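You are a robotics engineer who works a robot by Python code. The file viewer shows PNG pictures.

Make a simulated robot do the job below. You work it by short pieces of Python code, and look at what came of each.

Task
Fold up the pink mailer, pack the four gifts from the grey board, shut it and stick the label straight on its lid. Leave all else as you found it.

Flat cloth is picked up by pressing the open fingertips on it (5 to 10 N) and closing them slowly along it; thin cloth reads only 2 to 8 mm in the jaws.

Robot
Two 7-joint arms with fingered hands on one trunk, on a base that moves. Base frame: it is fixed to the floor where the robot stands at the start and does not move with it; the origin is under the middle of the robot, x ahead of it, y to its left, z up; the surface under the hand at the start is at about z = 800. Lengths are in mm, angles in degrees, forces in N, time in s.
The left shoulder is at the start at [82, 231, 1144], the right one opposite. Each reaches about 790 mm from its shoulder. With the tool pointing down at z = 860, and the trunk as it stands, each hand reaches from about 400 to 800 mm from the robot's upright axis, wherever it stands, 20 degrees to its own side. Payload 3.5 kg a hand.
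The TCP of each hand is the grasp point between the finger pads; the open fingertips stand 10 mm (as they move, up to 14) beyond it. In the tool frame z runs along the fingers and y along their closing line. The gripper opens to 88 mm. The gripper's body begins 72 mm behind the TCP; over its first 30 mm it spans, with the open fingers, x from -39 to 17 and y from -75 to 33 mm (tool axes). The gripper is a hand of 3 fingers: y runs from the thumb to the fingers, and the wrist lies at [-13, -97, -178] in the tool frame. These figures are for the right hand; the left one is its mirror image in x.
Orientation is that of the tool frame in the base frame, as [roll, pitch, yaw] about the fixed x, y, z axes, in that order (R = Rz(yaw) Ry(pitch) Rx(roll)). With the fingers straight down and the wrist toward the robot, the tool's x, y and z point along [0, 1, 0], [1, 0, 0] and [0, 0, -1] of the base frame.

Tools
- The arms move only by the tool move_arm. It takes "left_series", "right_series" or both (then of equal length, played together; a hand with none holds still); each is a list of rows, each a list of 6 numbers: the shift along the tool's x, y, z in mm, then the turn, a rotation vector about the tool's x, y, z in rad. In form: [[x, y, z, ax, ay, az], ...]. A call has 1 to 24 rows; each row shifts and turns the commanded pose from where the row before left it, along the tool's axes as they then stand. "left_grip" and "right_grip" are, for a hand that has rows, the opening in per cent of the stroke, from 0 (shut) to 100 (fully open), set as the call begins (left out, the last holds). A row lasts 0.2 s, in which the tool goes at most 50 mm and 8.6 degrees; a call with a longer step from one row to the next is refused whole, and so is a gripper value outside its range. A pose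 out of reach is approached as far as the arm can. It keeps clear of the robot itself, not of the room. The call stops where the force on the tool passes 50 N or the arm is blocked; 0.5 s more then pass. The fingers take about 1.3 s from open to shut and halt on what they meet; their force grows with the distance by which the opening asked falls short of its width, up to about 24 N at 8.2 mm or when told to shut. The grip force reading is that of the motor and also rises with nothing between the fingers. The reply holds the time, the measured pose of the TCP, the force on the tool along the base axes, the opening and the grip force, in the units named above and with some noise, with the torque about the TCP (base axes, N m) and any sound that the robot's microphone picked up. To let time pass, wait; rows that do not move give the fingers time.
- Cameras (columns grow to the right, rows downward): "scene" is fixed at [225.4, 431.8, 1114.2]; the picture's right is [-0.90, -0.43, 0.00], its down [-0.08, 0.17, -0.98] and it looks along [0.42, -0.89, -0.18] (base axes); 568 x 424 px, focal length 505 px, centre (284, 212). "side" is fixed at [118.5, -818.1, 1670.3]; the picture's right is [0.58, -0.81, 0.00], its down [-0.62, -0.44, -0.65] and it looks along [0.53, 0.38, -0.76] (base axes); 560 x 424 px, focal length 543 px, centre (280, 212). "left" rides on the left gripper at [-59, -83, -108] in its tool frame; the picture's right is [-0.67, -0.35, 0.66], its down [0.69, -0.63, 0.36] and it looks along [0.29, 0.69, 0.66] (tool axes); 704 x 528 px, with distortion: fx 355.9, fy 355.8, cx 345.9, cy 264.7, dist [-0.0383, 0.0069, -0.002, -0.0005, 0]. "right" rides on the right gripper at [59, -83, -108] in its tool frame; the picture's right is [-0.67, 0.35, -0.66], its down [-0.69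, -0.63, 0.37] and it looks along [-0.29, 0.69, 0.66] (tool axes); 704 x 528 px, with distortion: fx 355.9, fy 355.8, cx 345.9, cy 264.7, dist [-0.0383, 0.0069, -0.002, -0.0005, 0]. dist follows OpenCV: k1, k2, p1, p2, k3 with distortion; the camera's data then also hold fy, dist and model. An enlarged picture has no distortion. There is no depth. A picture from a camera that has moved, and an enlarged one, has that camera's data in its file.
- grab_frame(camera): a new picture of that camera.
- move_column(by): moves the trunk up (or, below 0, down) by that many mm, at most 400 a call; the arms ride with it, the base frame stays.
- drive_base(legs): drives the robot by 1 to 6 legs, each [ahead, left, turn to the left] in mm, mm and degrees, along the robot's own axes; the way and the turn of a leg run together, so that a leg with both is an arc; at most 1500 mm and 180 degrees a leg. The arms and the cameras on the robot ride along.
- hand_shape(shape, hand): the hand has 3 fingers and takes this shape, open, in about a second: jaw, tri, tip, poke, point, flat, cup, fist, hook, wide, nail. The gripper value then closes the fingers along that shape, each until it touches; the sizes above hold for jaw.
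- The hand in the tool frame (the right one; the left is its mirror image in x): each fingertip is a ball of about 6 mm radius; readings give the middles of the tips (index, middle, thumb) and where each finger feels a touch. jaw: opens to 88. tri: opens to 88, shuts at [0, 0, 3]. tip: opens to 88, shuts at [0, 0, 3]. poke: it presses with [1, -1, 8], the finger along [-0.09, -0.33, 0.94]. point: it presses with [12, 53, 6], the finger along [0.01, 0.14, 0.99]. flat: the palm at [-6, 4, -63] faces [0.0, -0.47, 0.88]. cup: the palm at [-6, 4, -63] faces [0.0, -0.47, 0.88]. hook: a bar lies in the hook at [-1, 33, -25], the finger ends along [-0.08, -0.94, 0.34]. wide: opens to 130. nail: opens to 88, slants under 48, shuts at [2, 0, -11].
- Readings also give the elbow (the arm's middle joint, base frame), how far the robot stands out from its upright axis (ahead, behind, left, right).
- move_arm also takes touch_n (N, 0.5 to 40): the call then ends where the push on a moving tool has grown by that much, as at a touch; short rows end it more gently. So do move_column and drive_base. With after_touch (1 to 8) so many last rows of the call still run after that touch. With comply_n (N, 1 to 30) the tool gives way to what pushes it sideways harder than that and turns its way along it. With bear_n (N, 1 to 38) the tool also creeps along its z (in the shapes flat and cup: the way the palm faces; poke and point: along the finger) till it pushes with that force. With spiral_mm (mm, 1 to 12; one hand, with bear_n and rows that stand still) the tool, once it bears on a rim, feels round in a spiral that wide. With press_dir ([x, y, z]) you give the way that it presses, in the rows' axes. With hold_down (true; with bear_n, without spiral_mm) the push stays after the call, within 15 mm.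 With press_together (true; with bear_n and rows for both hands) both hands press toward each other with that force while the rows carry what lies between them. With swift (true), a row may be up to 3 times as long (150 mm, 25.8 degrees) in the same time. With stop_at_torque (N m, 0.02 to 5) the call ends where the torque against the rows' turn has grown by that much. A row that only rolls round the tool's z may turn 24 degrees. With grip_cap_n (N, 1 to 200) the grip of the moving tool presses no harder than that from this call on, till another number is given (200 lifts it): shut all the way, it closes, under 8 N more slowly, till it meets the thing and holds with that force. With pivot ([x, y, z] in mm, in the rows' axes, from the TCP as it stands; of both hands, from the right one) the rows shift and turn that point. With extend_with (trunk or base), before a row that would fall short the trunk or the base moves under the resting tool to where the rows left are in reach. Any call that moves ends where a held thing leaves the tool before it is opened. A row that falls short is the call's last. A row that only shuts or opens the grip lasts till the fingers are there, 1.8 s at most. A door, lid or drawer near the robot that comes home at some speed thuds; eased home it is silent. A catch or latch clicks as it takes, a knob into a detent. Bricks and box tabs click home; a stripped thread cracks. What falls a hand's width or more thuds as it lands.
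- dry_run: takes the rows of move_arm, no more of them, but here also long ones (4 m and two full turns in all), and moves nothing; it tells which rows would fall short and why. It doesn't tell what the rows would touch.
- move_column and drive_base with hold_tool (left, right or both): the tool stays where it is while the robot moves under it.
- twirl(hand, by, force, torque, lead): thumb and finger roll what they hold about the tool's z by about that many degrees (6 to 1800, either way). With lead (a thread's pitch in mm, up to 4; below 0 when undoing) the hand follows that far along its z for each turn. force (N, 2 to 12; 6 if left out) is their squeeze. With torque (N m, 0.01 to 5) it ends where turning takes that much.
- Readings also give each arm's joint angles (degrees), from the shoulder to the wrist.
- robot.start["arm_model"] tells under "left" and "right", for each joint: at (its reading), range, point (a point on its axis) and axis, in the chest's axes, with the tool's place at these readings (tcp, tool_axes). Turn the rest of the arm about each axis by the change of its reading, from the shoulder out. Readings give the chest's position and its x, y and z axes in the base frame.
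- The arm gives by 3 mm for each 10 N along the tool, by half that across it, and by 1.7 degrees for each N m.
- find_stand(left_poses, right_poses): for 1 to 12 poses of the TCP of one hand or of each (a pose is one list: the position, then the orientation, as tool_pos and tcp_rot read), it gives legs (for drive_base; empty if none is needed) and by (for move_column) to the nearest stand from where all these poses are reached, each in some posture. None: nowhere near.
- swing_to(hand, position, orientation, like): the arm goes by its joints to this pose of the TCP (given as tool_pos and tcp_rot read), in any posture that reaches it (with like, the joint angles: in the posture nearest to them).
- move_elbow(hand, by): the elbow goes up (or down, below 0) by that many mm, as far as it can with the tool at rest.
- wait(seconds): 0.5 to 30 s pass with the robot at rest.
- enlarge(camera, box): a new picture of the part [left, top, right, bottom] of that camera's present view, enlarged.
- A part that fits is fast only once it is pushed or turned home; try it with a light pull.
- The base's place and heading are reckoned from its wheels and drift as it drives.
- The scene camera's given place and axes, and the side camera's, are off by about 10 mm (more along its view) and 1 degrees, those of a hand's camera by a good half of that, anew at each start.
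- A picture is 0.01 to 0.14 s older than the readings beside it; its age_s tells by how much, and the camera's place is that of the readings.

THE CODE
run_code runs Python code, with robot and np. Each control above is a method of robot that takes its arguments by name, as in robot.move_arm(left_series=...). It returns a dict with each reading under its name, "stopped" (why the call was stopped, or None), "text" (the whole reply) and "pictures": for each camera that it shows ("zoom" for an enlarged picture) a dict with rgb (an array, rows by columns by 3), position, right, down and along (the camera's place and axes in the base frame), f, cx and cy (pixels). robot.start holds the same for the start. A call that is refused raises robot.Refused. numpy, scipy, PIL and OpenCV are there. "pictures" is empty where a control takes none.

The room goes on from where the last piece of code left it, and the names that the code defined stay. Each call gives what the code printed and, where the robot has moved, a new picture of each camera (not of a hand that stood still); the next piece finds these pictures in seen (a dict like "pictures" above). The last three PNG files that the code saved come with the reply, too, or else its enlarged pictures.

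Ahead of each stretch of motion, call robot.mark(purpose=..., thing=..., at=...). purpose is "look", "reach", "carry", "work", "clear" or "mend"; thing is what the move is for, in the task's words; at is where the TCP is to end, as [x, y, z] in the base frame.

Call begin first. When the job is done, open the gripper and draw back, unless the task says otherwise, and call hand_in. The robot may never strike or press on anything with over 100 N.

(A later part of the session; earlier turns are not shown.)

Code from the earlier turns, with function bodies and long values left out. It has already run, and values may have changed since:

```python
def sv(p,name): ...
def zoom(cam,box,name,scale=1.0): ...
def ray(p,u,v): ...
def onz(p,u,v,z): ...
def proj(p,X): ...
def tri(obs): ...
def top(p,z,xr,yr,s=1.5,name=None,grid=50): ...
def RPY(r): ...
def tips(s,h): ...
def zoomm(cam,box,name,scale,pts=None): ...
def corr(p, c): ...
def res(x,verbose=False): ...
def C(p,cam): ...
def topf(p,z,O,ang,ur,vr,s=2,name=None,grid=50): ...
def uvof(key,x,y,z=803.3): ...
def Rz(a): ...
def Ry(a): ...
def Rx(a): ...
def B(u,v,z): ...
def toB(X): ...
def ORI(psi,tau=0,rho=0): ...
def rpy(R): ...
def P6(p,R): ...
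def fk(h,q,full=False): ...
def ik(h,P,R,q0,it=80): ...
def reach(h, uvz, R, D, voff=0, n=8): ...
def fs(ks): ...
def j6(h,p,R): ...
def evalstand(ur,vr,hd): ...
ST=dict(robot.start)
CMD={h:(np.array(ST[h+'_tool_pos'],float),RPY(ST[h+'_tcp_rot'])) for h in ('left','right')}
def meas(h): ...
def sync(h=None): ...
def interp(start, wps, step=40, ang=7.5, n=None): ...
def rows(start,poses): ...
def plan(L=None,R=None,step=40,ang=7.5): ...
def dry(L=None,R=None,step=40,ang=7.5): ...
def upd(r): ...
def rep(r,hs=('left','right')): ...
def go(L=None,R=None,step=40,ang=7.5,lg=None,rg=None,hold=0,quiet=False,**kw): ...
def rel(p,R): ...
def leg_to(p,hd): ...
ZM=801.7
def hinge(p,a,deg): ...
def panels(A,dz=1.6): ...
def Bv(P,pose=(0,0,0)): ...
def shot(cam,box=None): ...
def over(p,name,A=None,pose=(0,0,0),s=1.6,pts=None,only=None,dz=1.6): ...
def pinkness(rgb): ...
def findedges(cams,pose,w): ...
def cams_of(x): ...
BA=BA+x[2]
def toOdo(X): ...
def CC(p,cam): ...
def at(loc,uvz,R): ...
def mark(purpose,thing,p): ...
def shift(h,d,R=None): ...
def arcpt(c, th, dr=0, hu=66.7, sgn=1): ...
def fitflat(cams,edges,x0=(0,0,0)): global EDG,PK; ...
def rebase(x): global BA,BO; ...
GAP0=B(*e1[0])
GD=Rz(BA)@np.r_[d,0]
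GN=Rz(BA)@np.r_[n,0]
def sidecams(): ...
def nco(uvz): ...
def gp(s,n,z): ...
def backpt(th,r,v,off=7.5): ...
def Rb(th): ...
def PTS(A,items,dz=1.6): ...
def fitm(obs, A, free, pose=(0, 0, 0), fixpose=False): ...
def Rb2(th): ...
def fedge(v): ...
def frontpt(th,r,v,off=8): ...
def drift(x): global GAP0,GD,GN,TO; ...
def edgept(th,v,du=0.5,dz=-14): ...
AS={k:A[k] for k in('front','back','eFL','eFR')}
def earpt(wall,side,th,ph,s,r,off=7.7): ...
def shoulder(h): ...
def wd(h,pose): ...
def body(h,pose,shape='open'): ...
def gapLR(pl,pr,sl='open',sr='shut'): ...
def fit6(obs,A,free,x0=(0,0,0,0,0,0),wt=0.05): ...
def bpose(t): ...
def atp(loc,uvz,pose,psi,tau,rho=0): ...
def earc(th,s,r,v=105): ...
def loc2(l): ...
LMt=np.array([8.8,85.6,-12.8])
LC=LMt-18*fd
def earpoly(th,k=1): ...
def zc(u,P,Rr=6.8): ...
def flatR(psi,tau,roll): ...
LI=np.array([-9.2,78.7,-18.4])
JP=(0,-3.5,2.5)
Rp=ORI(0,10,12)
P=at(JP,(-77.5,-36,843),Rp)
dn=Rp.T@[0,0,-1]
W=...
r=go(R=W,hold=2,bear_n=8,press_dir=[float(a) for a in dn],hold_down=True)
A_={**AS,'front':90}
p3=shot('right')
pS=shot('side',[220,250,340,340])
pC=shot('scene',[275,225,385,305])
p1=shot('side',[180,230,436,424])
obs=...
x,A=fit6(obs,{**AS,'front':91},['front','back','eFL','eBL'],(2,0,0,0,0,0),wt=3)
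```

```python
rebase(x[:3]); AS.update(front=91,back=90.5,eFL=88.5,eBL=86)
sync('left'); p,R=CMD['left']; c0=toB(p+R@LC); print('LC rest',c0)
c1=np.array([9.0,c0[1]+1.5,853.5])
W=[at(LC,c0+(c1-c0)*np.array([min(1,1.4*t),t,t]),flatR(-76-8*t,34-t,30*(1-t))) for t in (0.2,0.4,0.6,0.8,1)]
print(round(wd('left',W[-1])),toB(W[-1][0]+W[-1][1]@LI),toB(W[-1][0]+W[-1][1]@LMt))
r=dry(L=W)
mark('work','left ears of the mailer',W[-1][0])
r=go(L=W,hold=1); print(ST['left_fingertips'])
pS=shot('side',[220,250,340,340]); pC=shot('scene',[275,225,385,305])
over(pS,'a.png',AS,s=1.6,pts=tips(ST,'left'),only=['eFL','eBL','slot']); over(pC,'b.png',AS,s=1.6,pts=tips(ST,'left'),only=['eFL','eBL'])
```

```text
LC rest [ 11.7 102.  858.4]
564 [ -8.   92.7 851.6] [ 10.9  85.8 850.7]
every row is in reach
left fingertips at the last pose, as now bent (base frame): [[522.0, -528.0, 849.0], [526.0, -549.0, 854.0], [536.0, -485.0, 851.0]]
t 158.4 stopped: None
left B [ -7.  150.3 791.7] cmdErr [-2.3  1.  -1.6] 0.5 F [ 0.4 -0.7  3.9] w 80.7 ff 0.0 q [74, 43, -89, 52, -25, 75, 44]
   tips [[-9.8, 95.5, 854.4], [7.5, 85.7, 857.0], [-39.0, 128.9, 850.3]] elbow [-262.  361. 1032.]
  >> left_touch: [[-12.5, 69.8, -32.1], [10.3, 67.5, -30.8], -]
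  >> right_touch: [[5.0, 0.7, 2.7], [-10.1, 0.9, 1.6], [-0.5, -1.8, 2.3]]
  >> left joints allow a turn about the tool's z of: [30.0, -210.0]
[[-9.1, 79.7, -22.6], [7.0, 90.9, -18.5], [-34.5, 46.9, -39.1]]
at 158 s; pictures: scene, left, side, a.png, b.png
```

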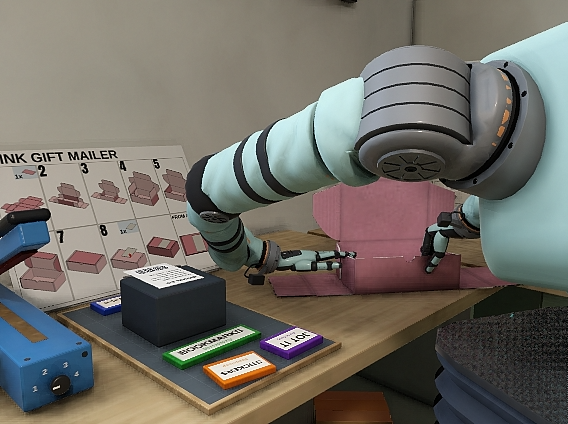

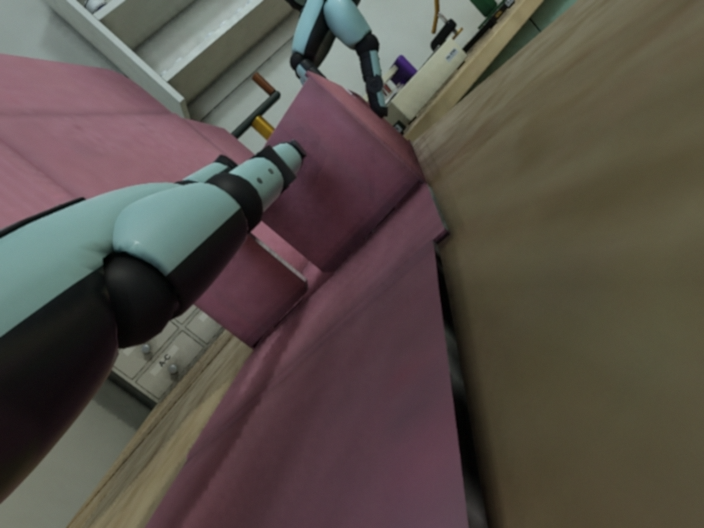

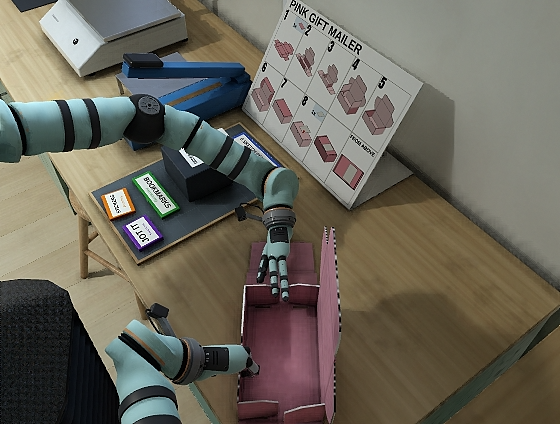

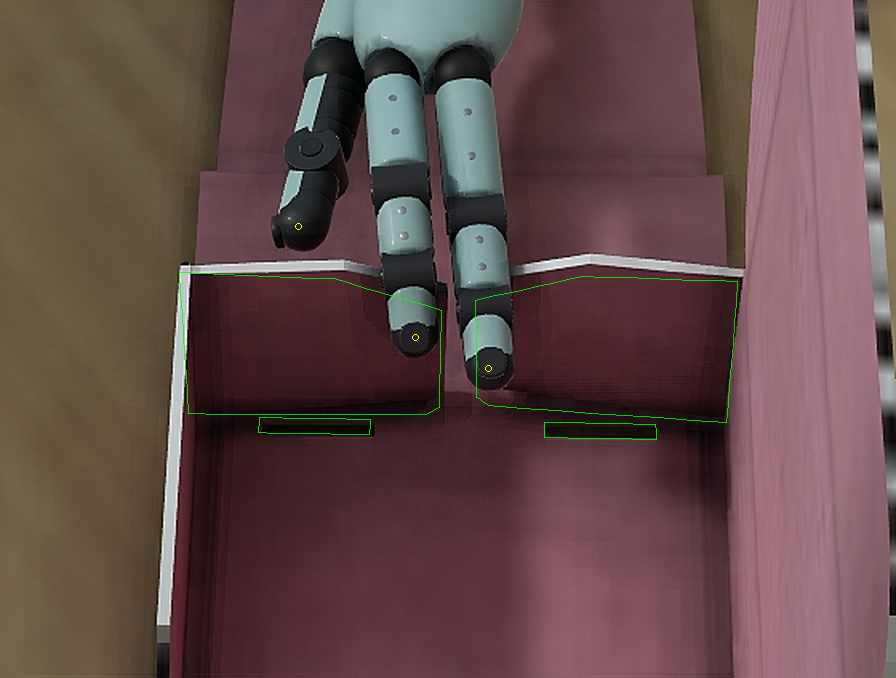

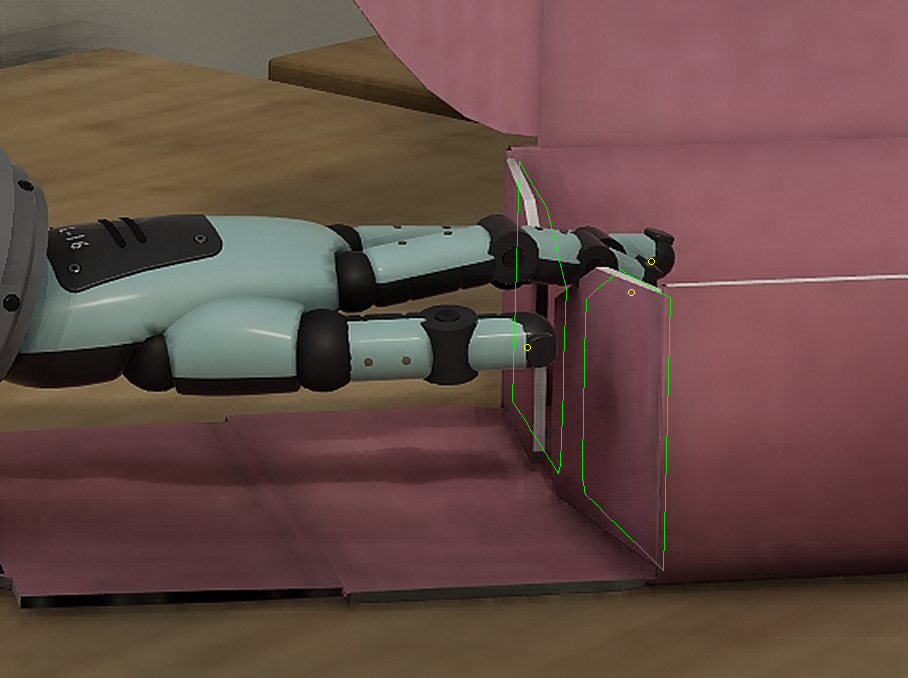

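```python
sync('left'); p,R=CMD['left']; c0=toB(p+R@LC); print('LC rest',c0)
W=[at(LC,c0+np.array([0.7,-2.5,-9])*t,flatR(-84,33-4*t,0)) for t in (0.25,0.5,0.75,1)]
r=go(L=W,hold=3); print(ST['left_fingertips'],toB(meas('left')[0]+meas('left')[1]@np.array([-59,-83,-108])))
pS=shot('side',[220,250,340,340]); pC=shot('scene',[255,225,385,320])
over(pS,'a.png',AS,s=1.6,pts=tips(ST,'left'),only=['eFL','eBL','slot']); over(pC,'b.png',AS,s=1.6,pts=tips(ST,'left'),only=['eFL','eBL'])
```

```text
LC rest [  7.2 104.9 852.1]
t 160.3 stopped: None
left B [ -5.1 154.1 791.9] cmdErr [1.1 1.8 5.6] 1.0 F [ 0.9  0.3 15.3] w 0.0 ff 0.0 q [75, 44, -91, 54, -26, 72, 47]
   tips [[-7.4, 93.3, 854.5], [10.5, 87.8, 850.9], [-37.1, 129.5, 849.3]] elbow [-258.  360. 1040.]
  >> left_touch: [[-10.5, 71.3, -32.0], [11.6, 67.8, -33.9], -]
  >> right_touch: [[5.3, 1.5, 2.8], [-11.2, 0.6, 1.8], [-0.1, -2.6, 2.2]]
  >> left joints allow a turn about the tool's z of: [30.0, -210.0]
[[-8.9, 83.5, -24.1], [8.3, 88.1, -17.3], [-34.5, 46.9, -39.1]] [-77.3 272.9 844. ]
at 160 s; pictures: scene, left, side, a.png, b.png
```

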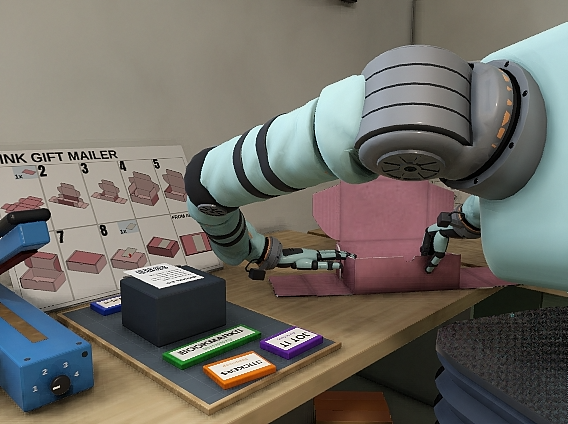

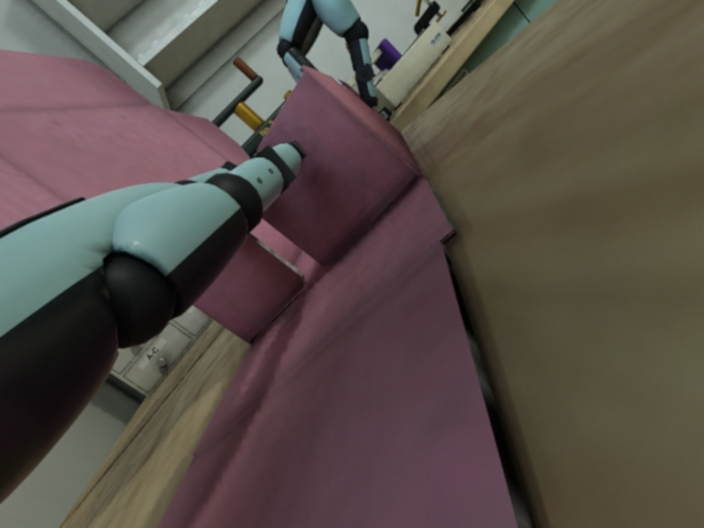

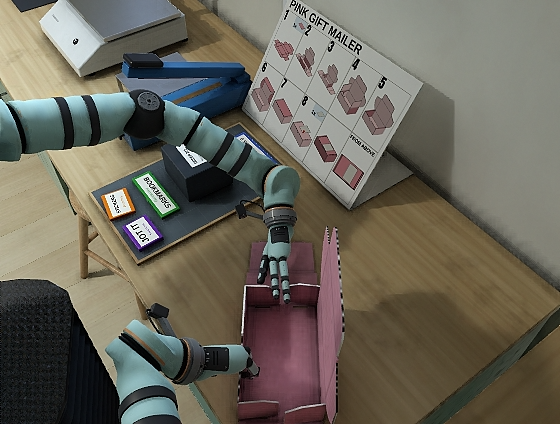

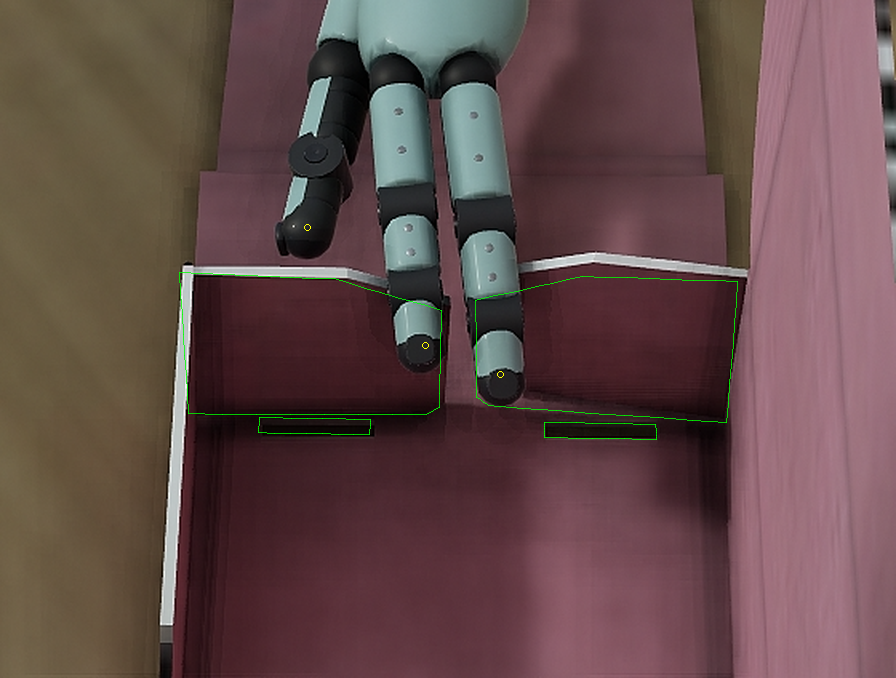

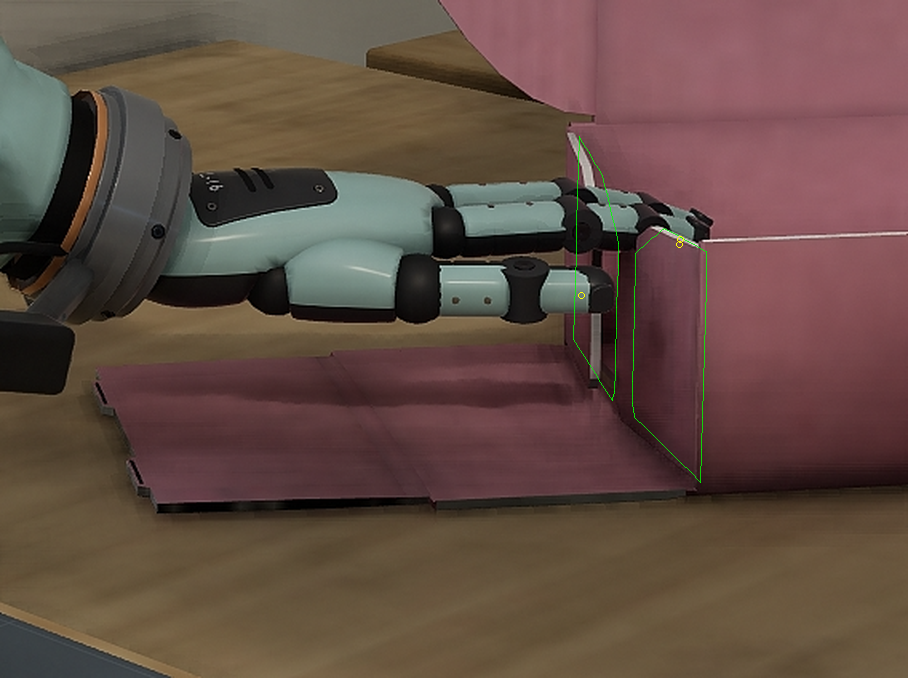

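```python
E0=toB(toOdo([407.6,-290.8,800])); E1=toB(toOdo([261.8,-734.6,800]))
def fedge(v): return E0[0]+(v-E0[1])*(E1[0]-E0[0])/(E1[1]-E0[1])
print(E0,E1,[(v,round(fedge(v))) for v in (0,-108,-177,-220,-240,-250,-300)],'gap',toB(GAP0),GD@Rz(BA),GN@Rz(BA))
p1=shot('side',[180,230,436,424]); over(p1,'a.png',{**AS,'back':86},s=1.4)
p3=shot('right'); over(p3,'c.png',{**AS,'back':86},s=1.4,pts=[B(fedge(v),v,800) for v in range(-260,0,20)])
print(toB(np.array(list(ST['robot x, y, heading'][:2])+[0])),ST['robot x, y, heading'][2]-BA)
```

```text
[-263.4  115.6  800. ] [  20.1 -255.7  800. ] [(0, -175), (-108, -93), (-177, -40), (-220, -7), (-240, 8), (-250, 16), (-300, 54)] gap [ 226.2 -100.4  799. ] [0.8 0.6 0. ] [ 0.6 -0.8  0. ]
[-528.9  -62.5    0. ] 10.714370553034826
at 160 s; pictures: a.png, c.png
```

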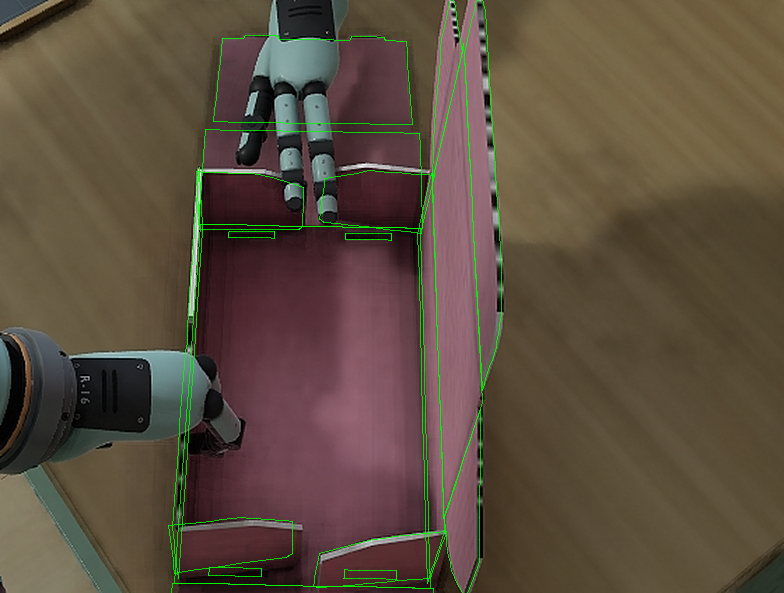

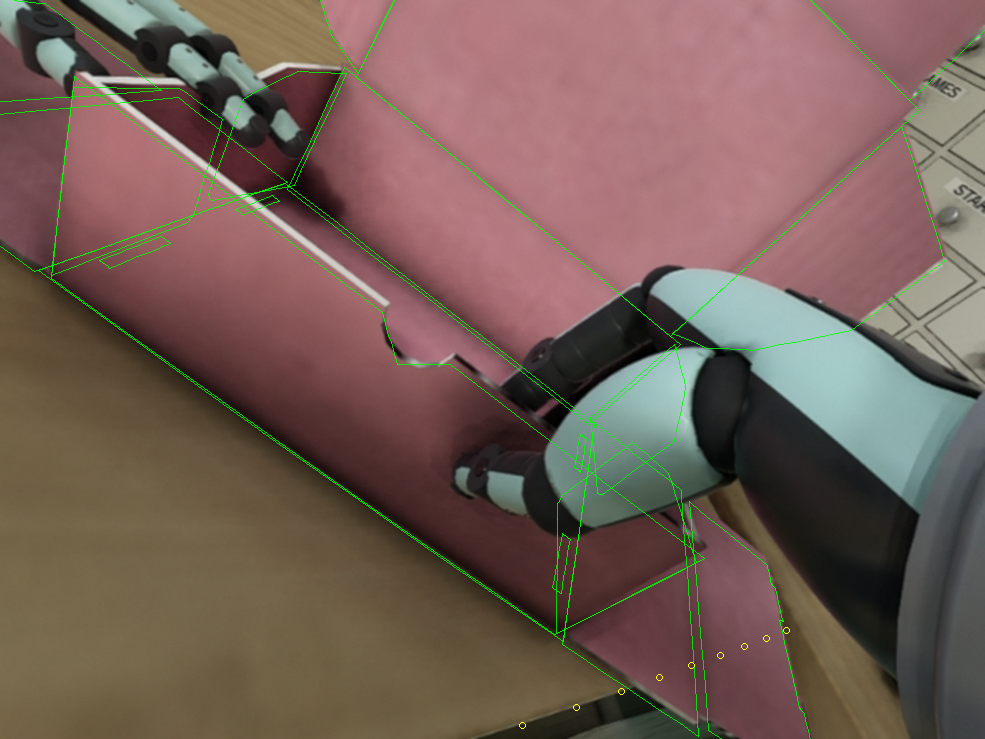

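```python
def JF(g,h='right'): return np.array([-2. if h=='right' else 2.,6+43.5*g/100,2.7])
def JT(g): return np.array([0,-7-43*g/100,2.0])
def flap_pt(side,o,L,u,off=8):
    a=np.radians(o); return np.array([u,side*(108+L*np.cos(a)+off*np.sin(a)),ZM+L*np.sin(a)-off*np.cos(a)])
def roll_pt(side,al,d,u,off=8):
    a=np.radians(al); c=np.array([side*105,871.5]); dv=np.array([-side*np.sin(a),np.cos(a)]); nv=np.array([side*np.cos(a),np.sin(a)])
    q=c+d*dv+(off+3)*nv; return np.array([u,q[0],q[1]])
sync('right')
PSI=87
WA=[shift('right',(0,0,50)),at((0,0,0),(-70,-130,915),ORI(30,16,8)),at(JF(100),(-35,-235,900),ORI(65,28,3)),at(JF(100),(-28,-278,830),ORI(82,35,0))]
WB=[at(JF(100),(-25,-272,785),ORI(PSI,36,0)),at(JF(100),(-25,-243,776),ORI(PSI,36,0)),at(JF(100),(-25,-237,792),ORI(PSI,36,0)),at(JF(100),(-23,-231,812),ORI(PSI,36,0))]
WB+=[at(JF(100),flap_pt(-1,o,121,u),ORI(PSI,t,0)) for o,u,t in ((20,-15,35),(32,-8,34),(45,-2,32))]
WC=[at(JF(60),flap_pt(-1,o,120,0),ORI(PSI,30,0)) for o in (58,70,80,90)]
WD=[at(JF(60),roll_pt(-1,al,46,0),ORI(PSI,np.interp(al,[0,60,90,120],[30,30,26,10]),0)) for al in (15,30,45,60,75,90,105,120)]
for w,g in [(w,100) for w in WA+WB]+[(w,60) for w in WC+WD]: print(toB(w[0]+w[1]@JF(g)).round(0),toB(w[0]+w[1]@JT(g)).round(0),toB(j6('right',*w)).round(0),round(wd('right',w)))
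r=dry(R=WA+WB+WC+WD)
```

```text
[-13. -38. 903.] [-111.  -39.  886.] [-187.  -90. 1048.] 307
[ -27. -107.  926.] [-111. -154.  899.] [-174. -233. 1056.] 257
[ -35. -235.  900.] [ -74. -314.  854.] [-107. -437.  990.] 371
[ -28. -278.  830.] [ -41. -359.  774.] [ -48. -501.  894.] 484
[ -25. -272.  785.] [ -31. -353.  727.] [ -26. -497.  845.] 524
[ -25. -243.  776.] [ -31. -324.  718.] [ -26. -468.  836.] 517
[ -25. -237.  792.] [ -31. -318.  734.] [ -26. -462.  852.] 506
[ -23. -231.  812.] [ -29. -312.  754.] [ -24. -456.  872.] 496
[ -15. -224.  836.] [ -21. -306.  779.] [ -16. -448.  900.] 487
[  -8. -215.  859.] [ -14. -298.  804.] [  -9. -437.  927.] 478
[  -2. -199.  882.] [  -8. -284.  829.] [  -3. -419.  957.] 466
[   0. -178.  899.] [  -5. -235.  867.] [   0. -381.  991.] 448
[  -0. -157.  912.] [  -5. -213.  880.] [   0. -359. 1004.] 441
[   0. -137.  918.] [  -5. -193.  887.] [   0. -339. 1010.] 436
[   0. -116.  922.] [  -5. -172.  890.] [   0. -318. 1014.] 433
[   0. -104.  919.] [  -5. -160.  887.] [   0. -306. 1011.] 433
[ -0. -92. 917.] [  -5. -148.  885.] [   0. -294. 1009.] 433
[ -0. -80. 912.] [  -5. -137.  880.] [   0. -282. 1004.] 434
[ -0. -71. 904.] [  -5. -127.  872.] [   0. -273.  996.] 436
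[  0. -63. 894.] [  -5. -121.  864.] [   0. -262.  993.] 437
[ -0. -59. 882.] [  -5. -117.  855.] [   0. -254.  988.] 439
[  0. -58. 870.] [  -5. -119.  851.] [   1. -236. 1002.] 437
[ -0. -60. 858.] [  -5. -124.  847.] [   2. -218. 1013.] 438
every row is in reach
right fingertips at the last pose, as now bent (base frame): [[371.0, -627.0, 849.0], [379.0, -641.0, 849.0], [366.0, -636.0, 850.0]]
at 160 s; pictures: scene, side
```

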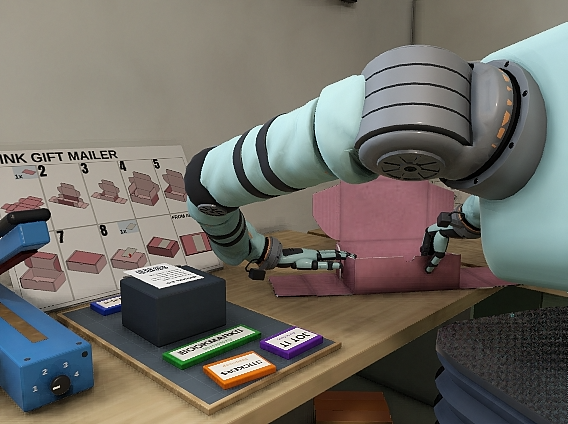

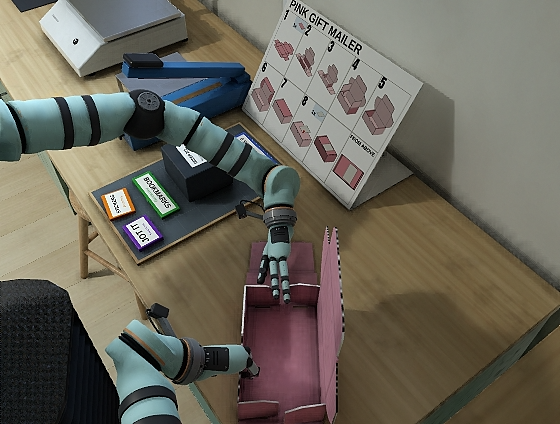

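```python
mark('reach','right side wall of the mailer',WB[1][0])
r=go(R=[CMD['right']],rg=100,quiet=True)
WL=[shift('left',(-2.3,-5,-0.7)),shift('left',(-2.5,-17,-3))]
r=go(L=WL,R=WA,step=40,ang=8)
print(ST['left_fingertips'])
A_={**AS,'front':89.5,'back':88.7,'eFL':102,'eBL':100}
p3=shot('right'); over(p3,'c.png',A_,s=1.4,pts=[B(fedge(v),v,800) for v in range(-300,0,20)])
p1=shot('side',[180,230,436,424]); over(p1,'a.png',A_,s=1.4)
pS=shot('side',[220,250,340,340]); over(pS,'b.png',A_,s=1.4,pts=tips(ST,'left'),only=['eFL','eBL','slot'])
```

```text
t 170.3 stopped: stopped in row 14 (right hand): the force on the tool passed its limit at 56 N (the readings are from after the stop); the commanded pose is now the measured one
left B [ -6.1 134.6 797.6] cmdErr [ 2.6 -0.7 14.3] 2.4 F [-1.1 -1.  11.1] w 80.8 ff 0.0 q [75, 43, -90, 56, -25, 70, 48]
   tips [[-14.1, 77.7, 848.6], [11.3, 68.8, 856.7], [-38.3, 111.4, 855.4]] elbow [-258.  357. 1038.]
right B [ -37.9 -317.6  832.7] cmdErr [-2.1  1.8 28.9] 3.6 F [-3.6  1.5 12.4] w 78.9 ff 0.0 q [17, 82, -33, 90, -33, 64, 56]
   tips [[-35.0, -276.8, 854.8], [-20.0, -279.5, 854.2], [-49.4, -348.4, 808.4]] elbow [-306. -558. 1061.]
  >> left_touch: [[-15.2, 56.4, -33.0], [11.6, 63.0, -36.7], -]
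  >> right_touch: [-, -, [5.7, -46.6, 8.8]]
  >> left joints allow a turn about the tool's z of: [30.0, -210.0]
  >> right joints allow a turn about the tool's z of: [160.0, -360.0]
  >> stops so far: 1, the hardest at 56 N
  >> stopped in row 14 (right hand): the force on the tool passed its limit at 56 N (the readings are from after the stop); the commanded pose is now the measured one
[[-14.0, 74.2, -14.5], [10.3, 88.2, -15.4], [-34.5, 46.9, -39.1]]
at 170 s; hardest force stop 56 N; pictures: scene, right, left, side, c.png, a.png, b.png
```

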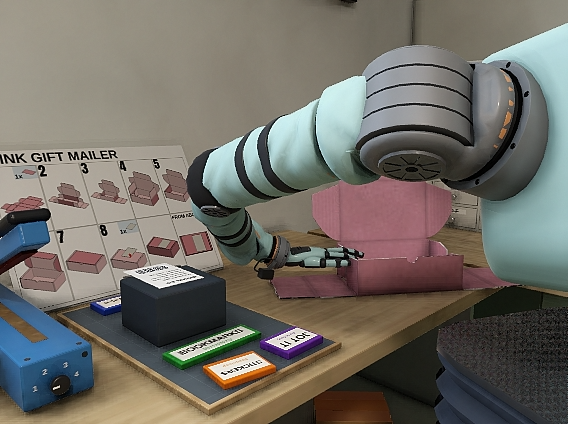

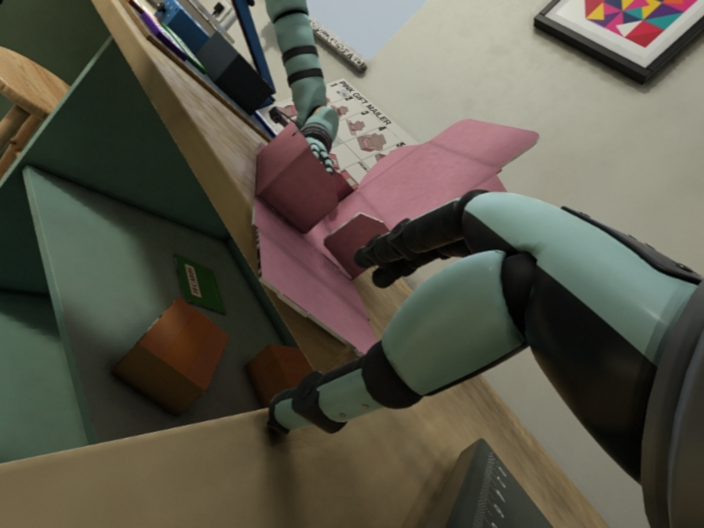

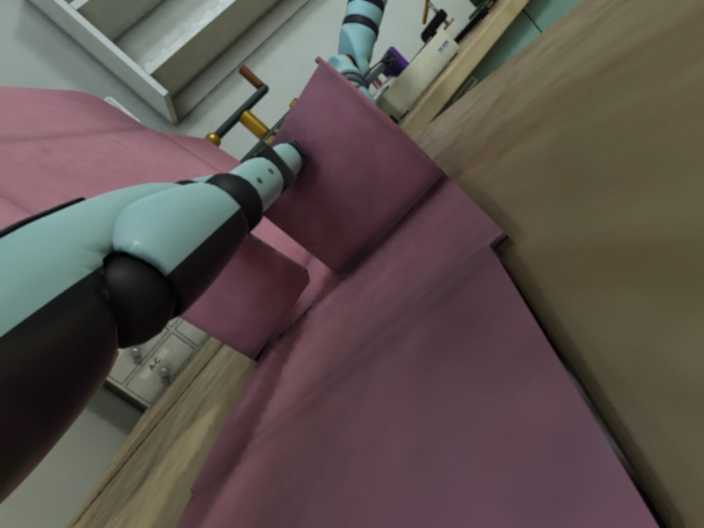

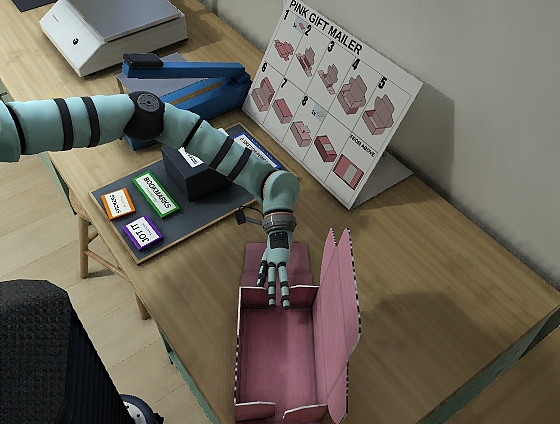

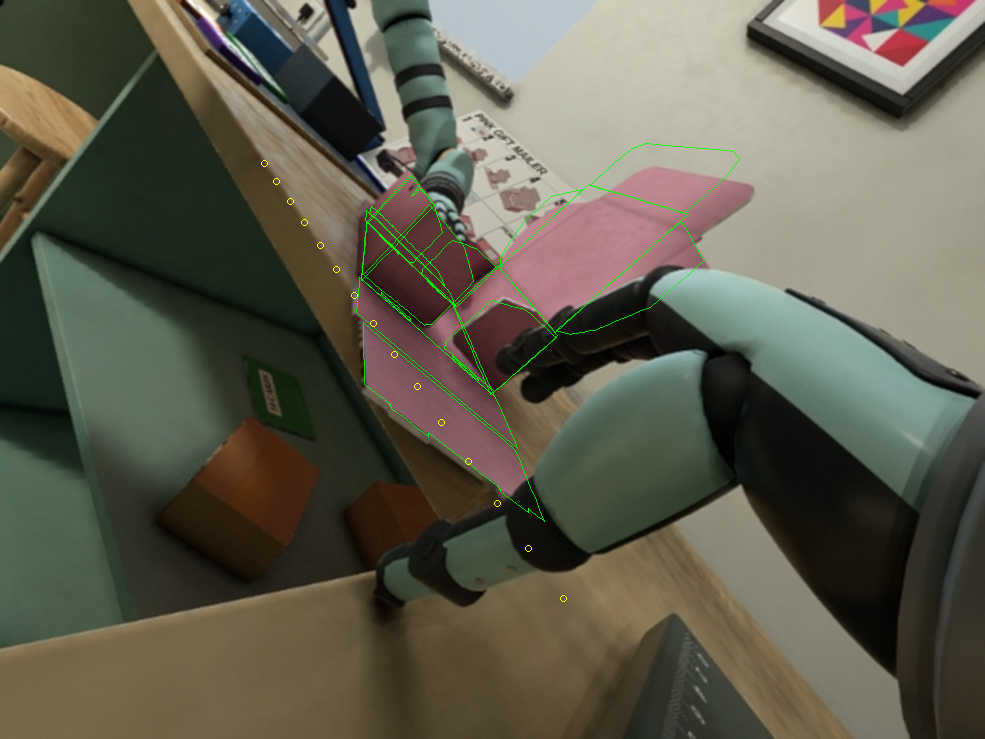

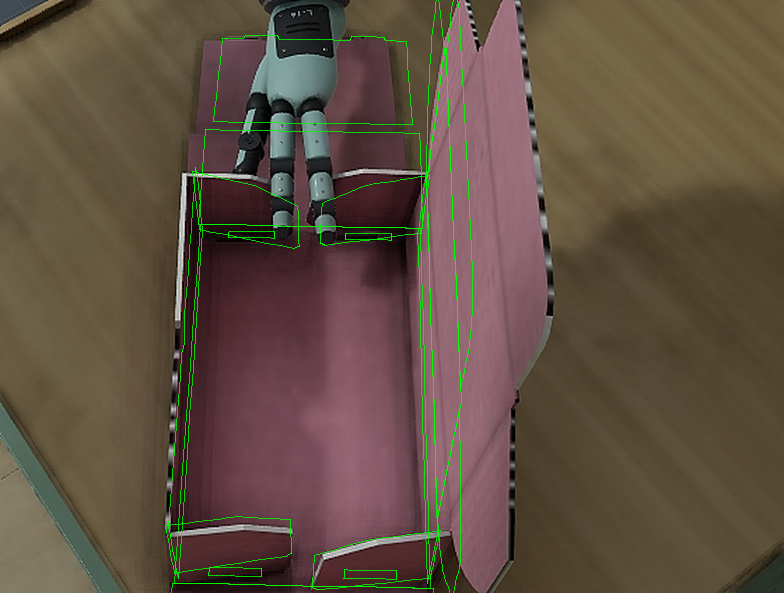

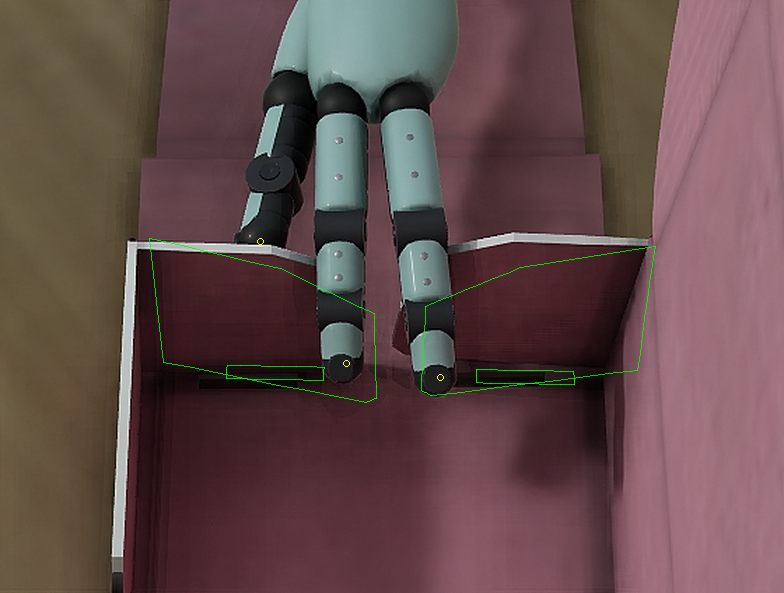

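```python
def off2(p): return float((np.asarray(p,float)-toB(GAP0))@(GN@Rz(BA)))
print('thumb offset',off2(toB(tips(ST,'right'))[2]))
W=[shift('right',(0,3,22)),at((0,0,0),(-42,-268,856),ORI(80,27,0))]
mark('mend','right hand, off the side bench',W[-1][0])
r=go(R=W,step=22,ang=6)
r=robot.hand_shape(shape='nail',hand='right'); upd(r); rep(r)
print(ST['left_fingertips'])
p3=shot('right'); over(p3,'c.png',None,s=1.4)
pS=shot('side',[220,250,340,340]); over(pS,'a.png',None,s=1.6,pts=tips(ST,'left'))
pC=shot('scene',[255,225,385,320]); over(pC,'b.png',None,s=1.6,pts=tips(ST,'left'))
```

```text
thumb offset 32.923043483997716
t 171.9 stopped: None
right B [ -41.7 -267.1  853.4] cmdErr [ 0.3  0.9 -2.6] 0.7 F [-0.2 -0.6  0.3] w 81.3 ff 0.2 q [23, 86, -36, 102, -36, 48, 71]
   tips [[-39.2, -224.2, 871.1], [-24.4, -227.0, 871.4], [-48.2, -306.7, 830.0]] elbow [-294. -557. 1084.]
  >> left_touch: [[-11.4, 58.9, -34.4], [10.7, 61.5, -35.5], -]
  >> right joints allow a turn about the tool's z of: [140.0, -250.0]
  >> stops so far: 1, the hardest at 56 N
t 172.9 stopped: None
left B [ -5.5 135.  794. ] cmdErr [ 0.6  0.3 -3.6] 0.5 F [-2.7 -0.1  5.6] w 80.6 ff 0.0 q [75, 43, -90, 57, -26, 69, 48]
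   tips [[-9.6, 75.0, 853.8], [10.6, 68.5, 854.2], [-37.9, 111.3, 851.5]] elbow [-258.  360. 1042.]
right B [ -41.6 -267.1  853.3] cmdErr [ 0.4  0.9 -2.7] 0.8 F [ 0.4 -0.3 -0.4] w 83.9 ff 0.1 q [23, 86, -36, 102, -36, 49, 71]
   tips [[-34.8, -225.5, 871.9], [-38.1, -288.3, 884.8], [-49.3, -310.3, 829.2]] elbow [-294. -557. 1084.]
  >> left_touch: [[-13.3, 59.6, -37.6], [11.7, 61.2, -35.6], -]
  >> stops so far: 1, the hardest at 56 N
[[-10.1, 81.5, -20.9], [9.3, 89.0, -16.8], [-34.5, 46.9, -39.1]]
at 173 s; pictures: scene, right, side, c.png, a.png, b.png
```

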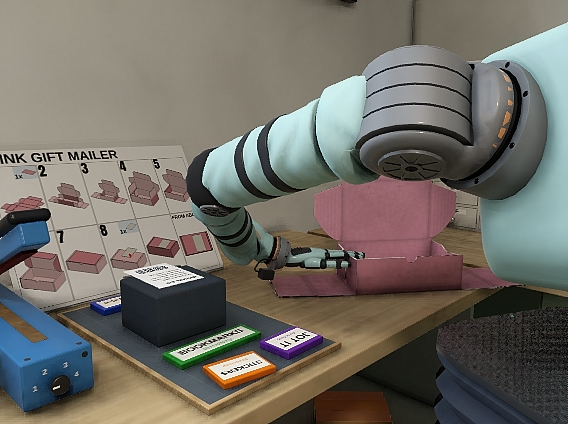

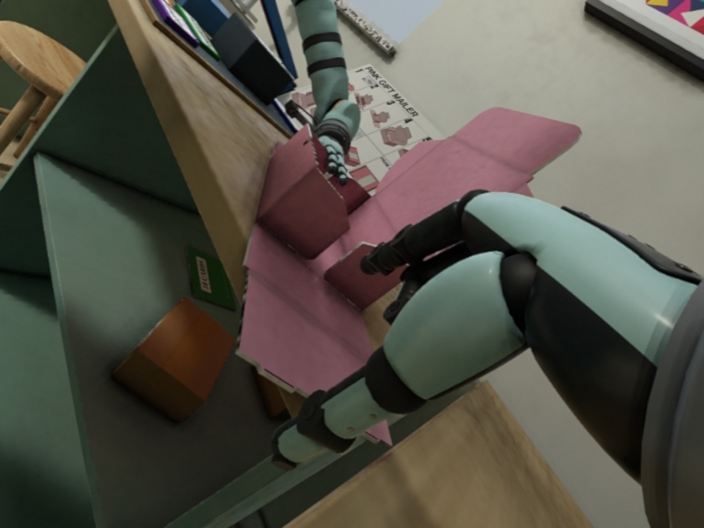

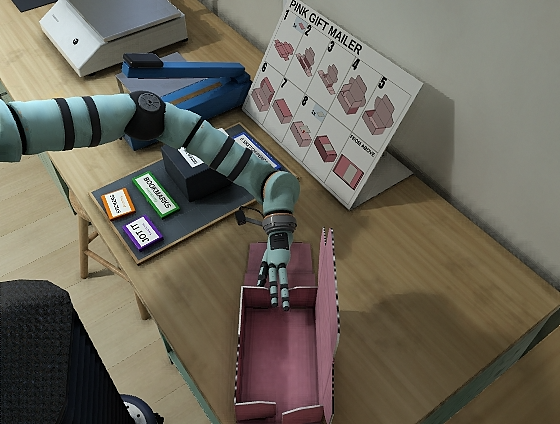

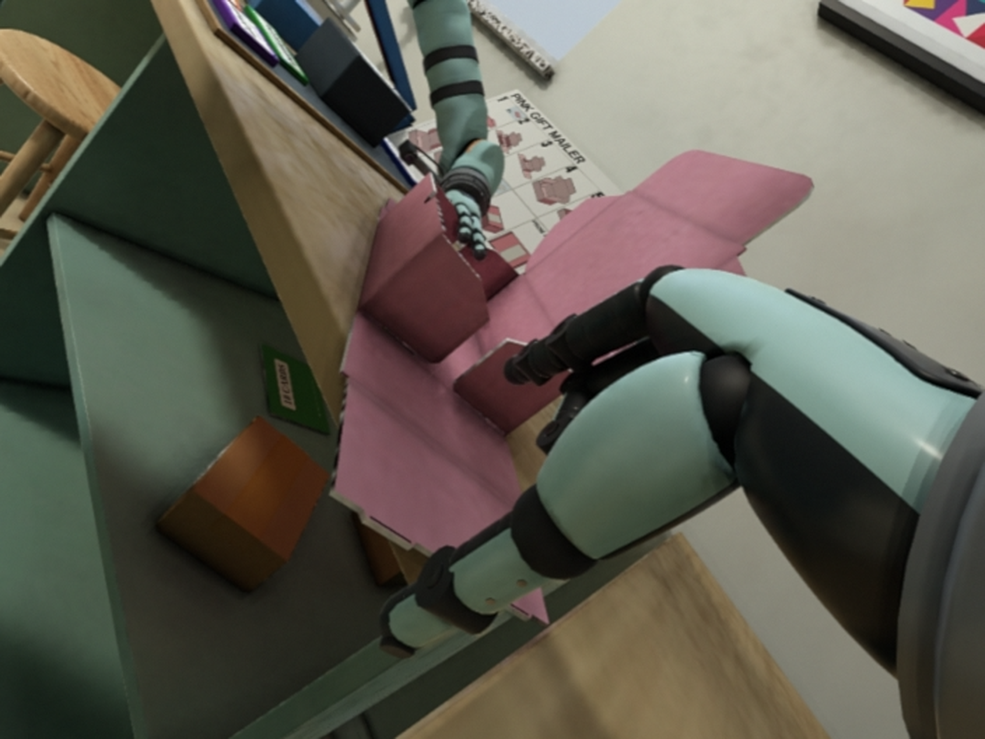

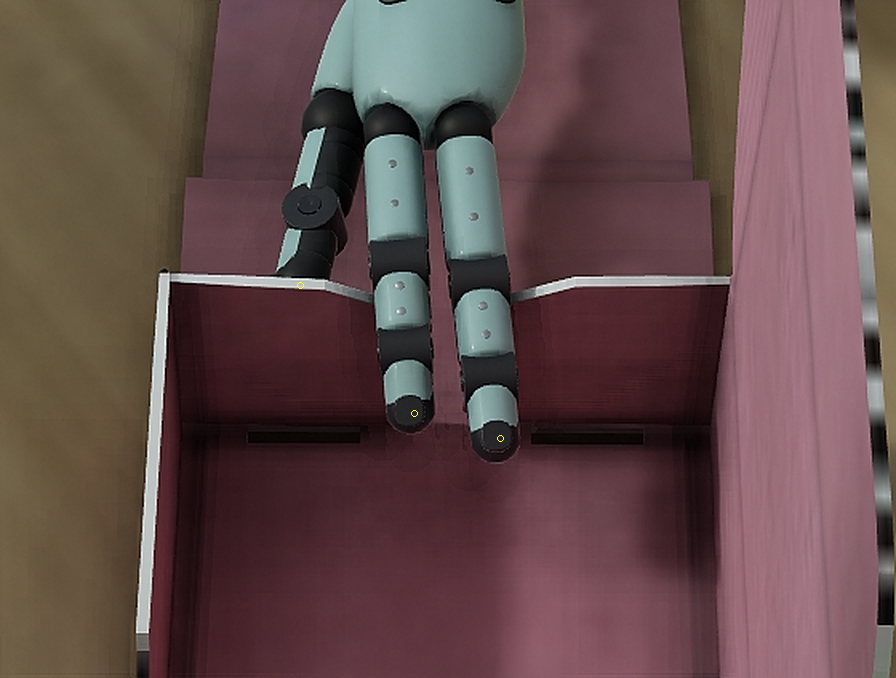

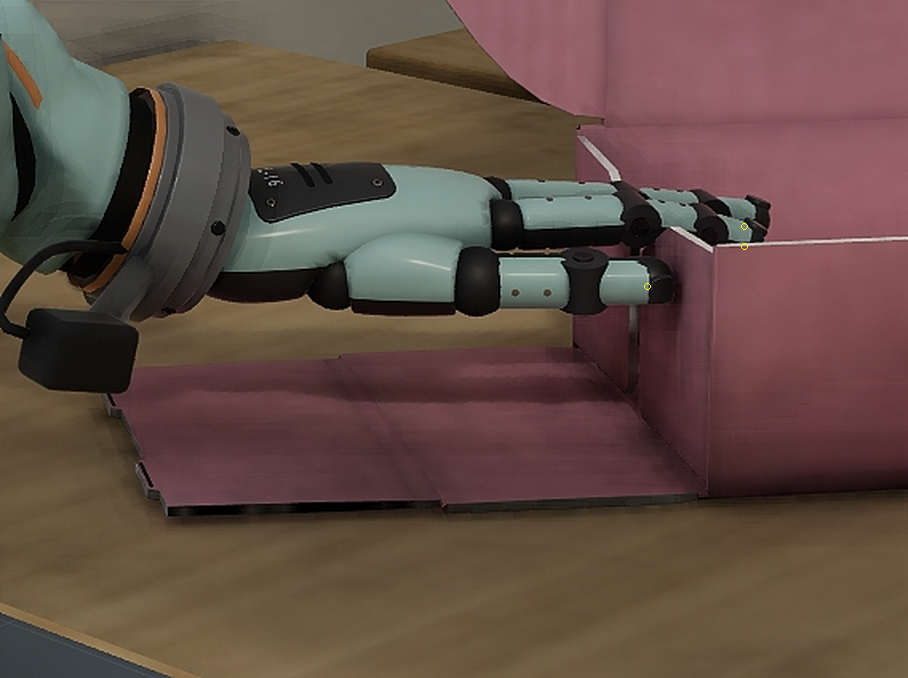

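```python
obs=[(pS,1.6,[(('floor',-35.35,101.55),(304,437)),(('floor',35.35,101.55),(587,437)),(('front',-135.3,105,0),(164,273)),(('oL',-68,177.3),(186,178)),(('oL',68,177.3),(709,182)),(('back',135.5,105,0),(735,277)),(('eFL',-131,141.5,0),(326,285)),(('eBL',131,141.5,0),(574,281))]),
(pC,1.6,[(('front',-135.3,105,0),(715,247)),(('oL',-68,177.3),(441,503)),(('oL',68,177.3),(340,354)),(('iL',-60.7,250.5),(167,507))]),
(p3,1.4,[(('iR',-60.7,-250.5),(333,492)),(('iR',60.7,-250.5),(548,622)),(('oR',-68,-177.3),(343,372)),(('front',-135.3,-105,0),(445,232)),(('eFR',-117.5,-167,0),(484,283)),(('eBR',117.5,-167,0),(509,341))])]
x,A=fit6(obs,AS,['front','back','eFL','eBL','eFR','eBR','oR'],(0,0,0,0,0,0),wt=3)
p1=shot('side',[180,230,436,424]); over(p1,'a.png',A,pose=x[:3],s=1.4)
over(p3,'c.png',A,pose=x[:3],s=1.4,pts=[B(fedge(v),v,800) for v in range(-260,0,20)]+[GAP0+GN*26+GD*t for t in range(-400,0,25)])
```

```text
pose [-1.44, -2.0, 0.75, 0.03, 0.05, 0.38] {'front': 90.8, 'back': 88.8, 'eFL': 90.5, 'eBL': 89.4, 'eFR': 131.9, 'eBR': 81.5, 'oR': -0.1} res [0.8, 0.6, 0.5, 0.1, 0.5, 0.6, 1.1, 1.3, 0.2, 1.4, 0.4, 0.8, 0.7, 1.4, 0.7, 0.6, 11.3, 1.2]
at 173 s; pictures: a.png, c.png
```

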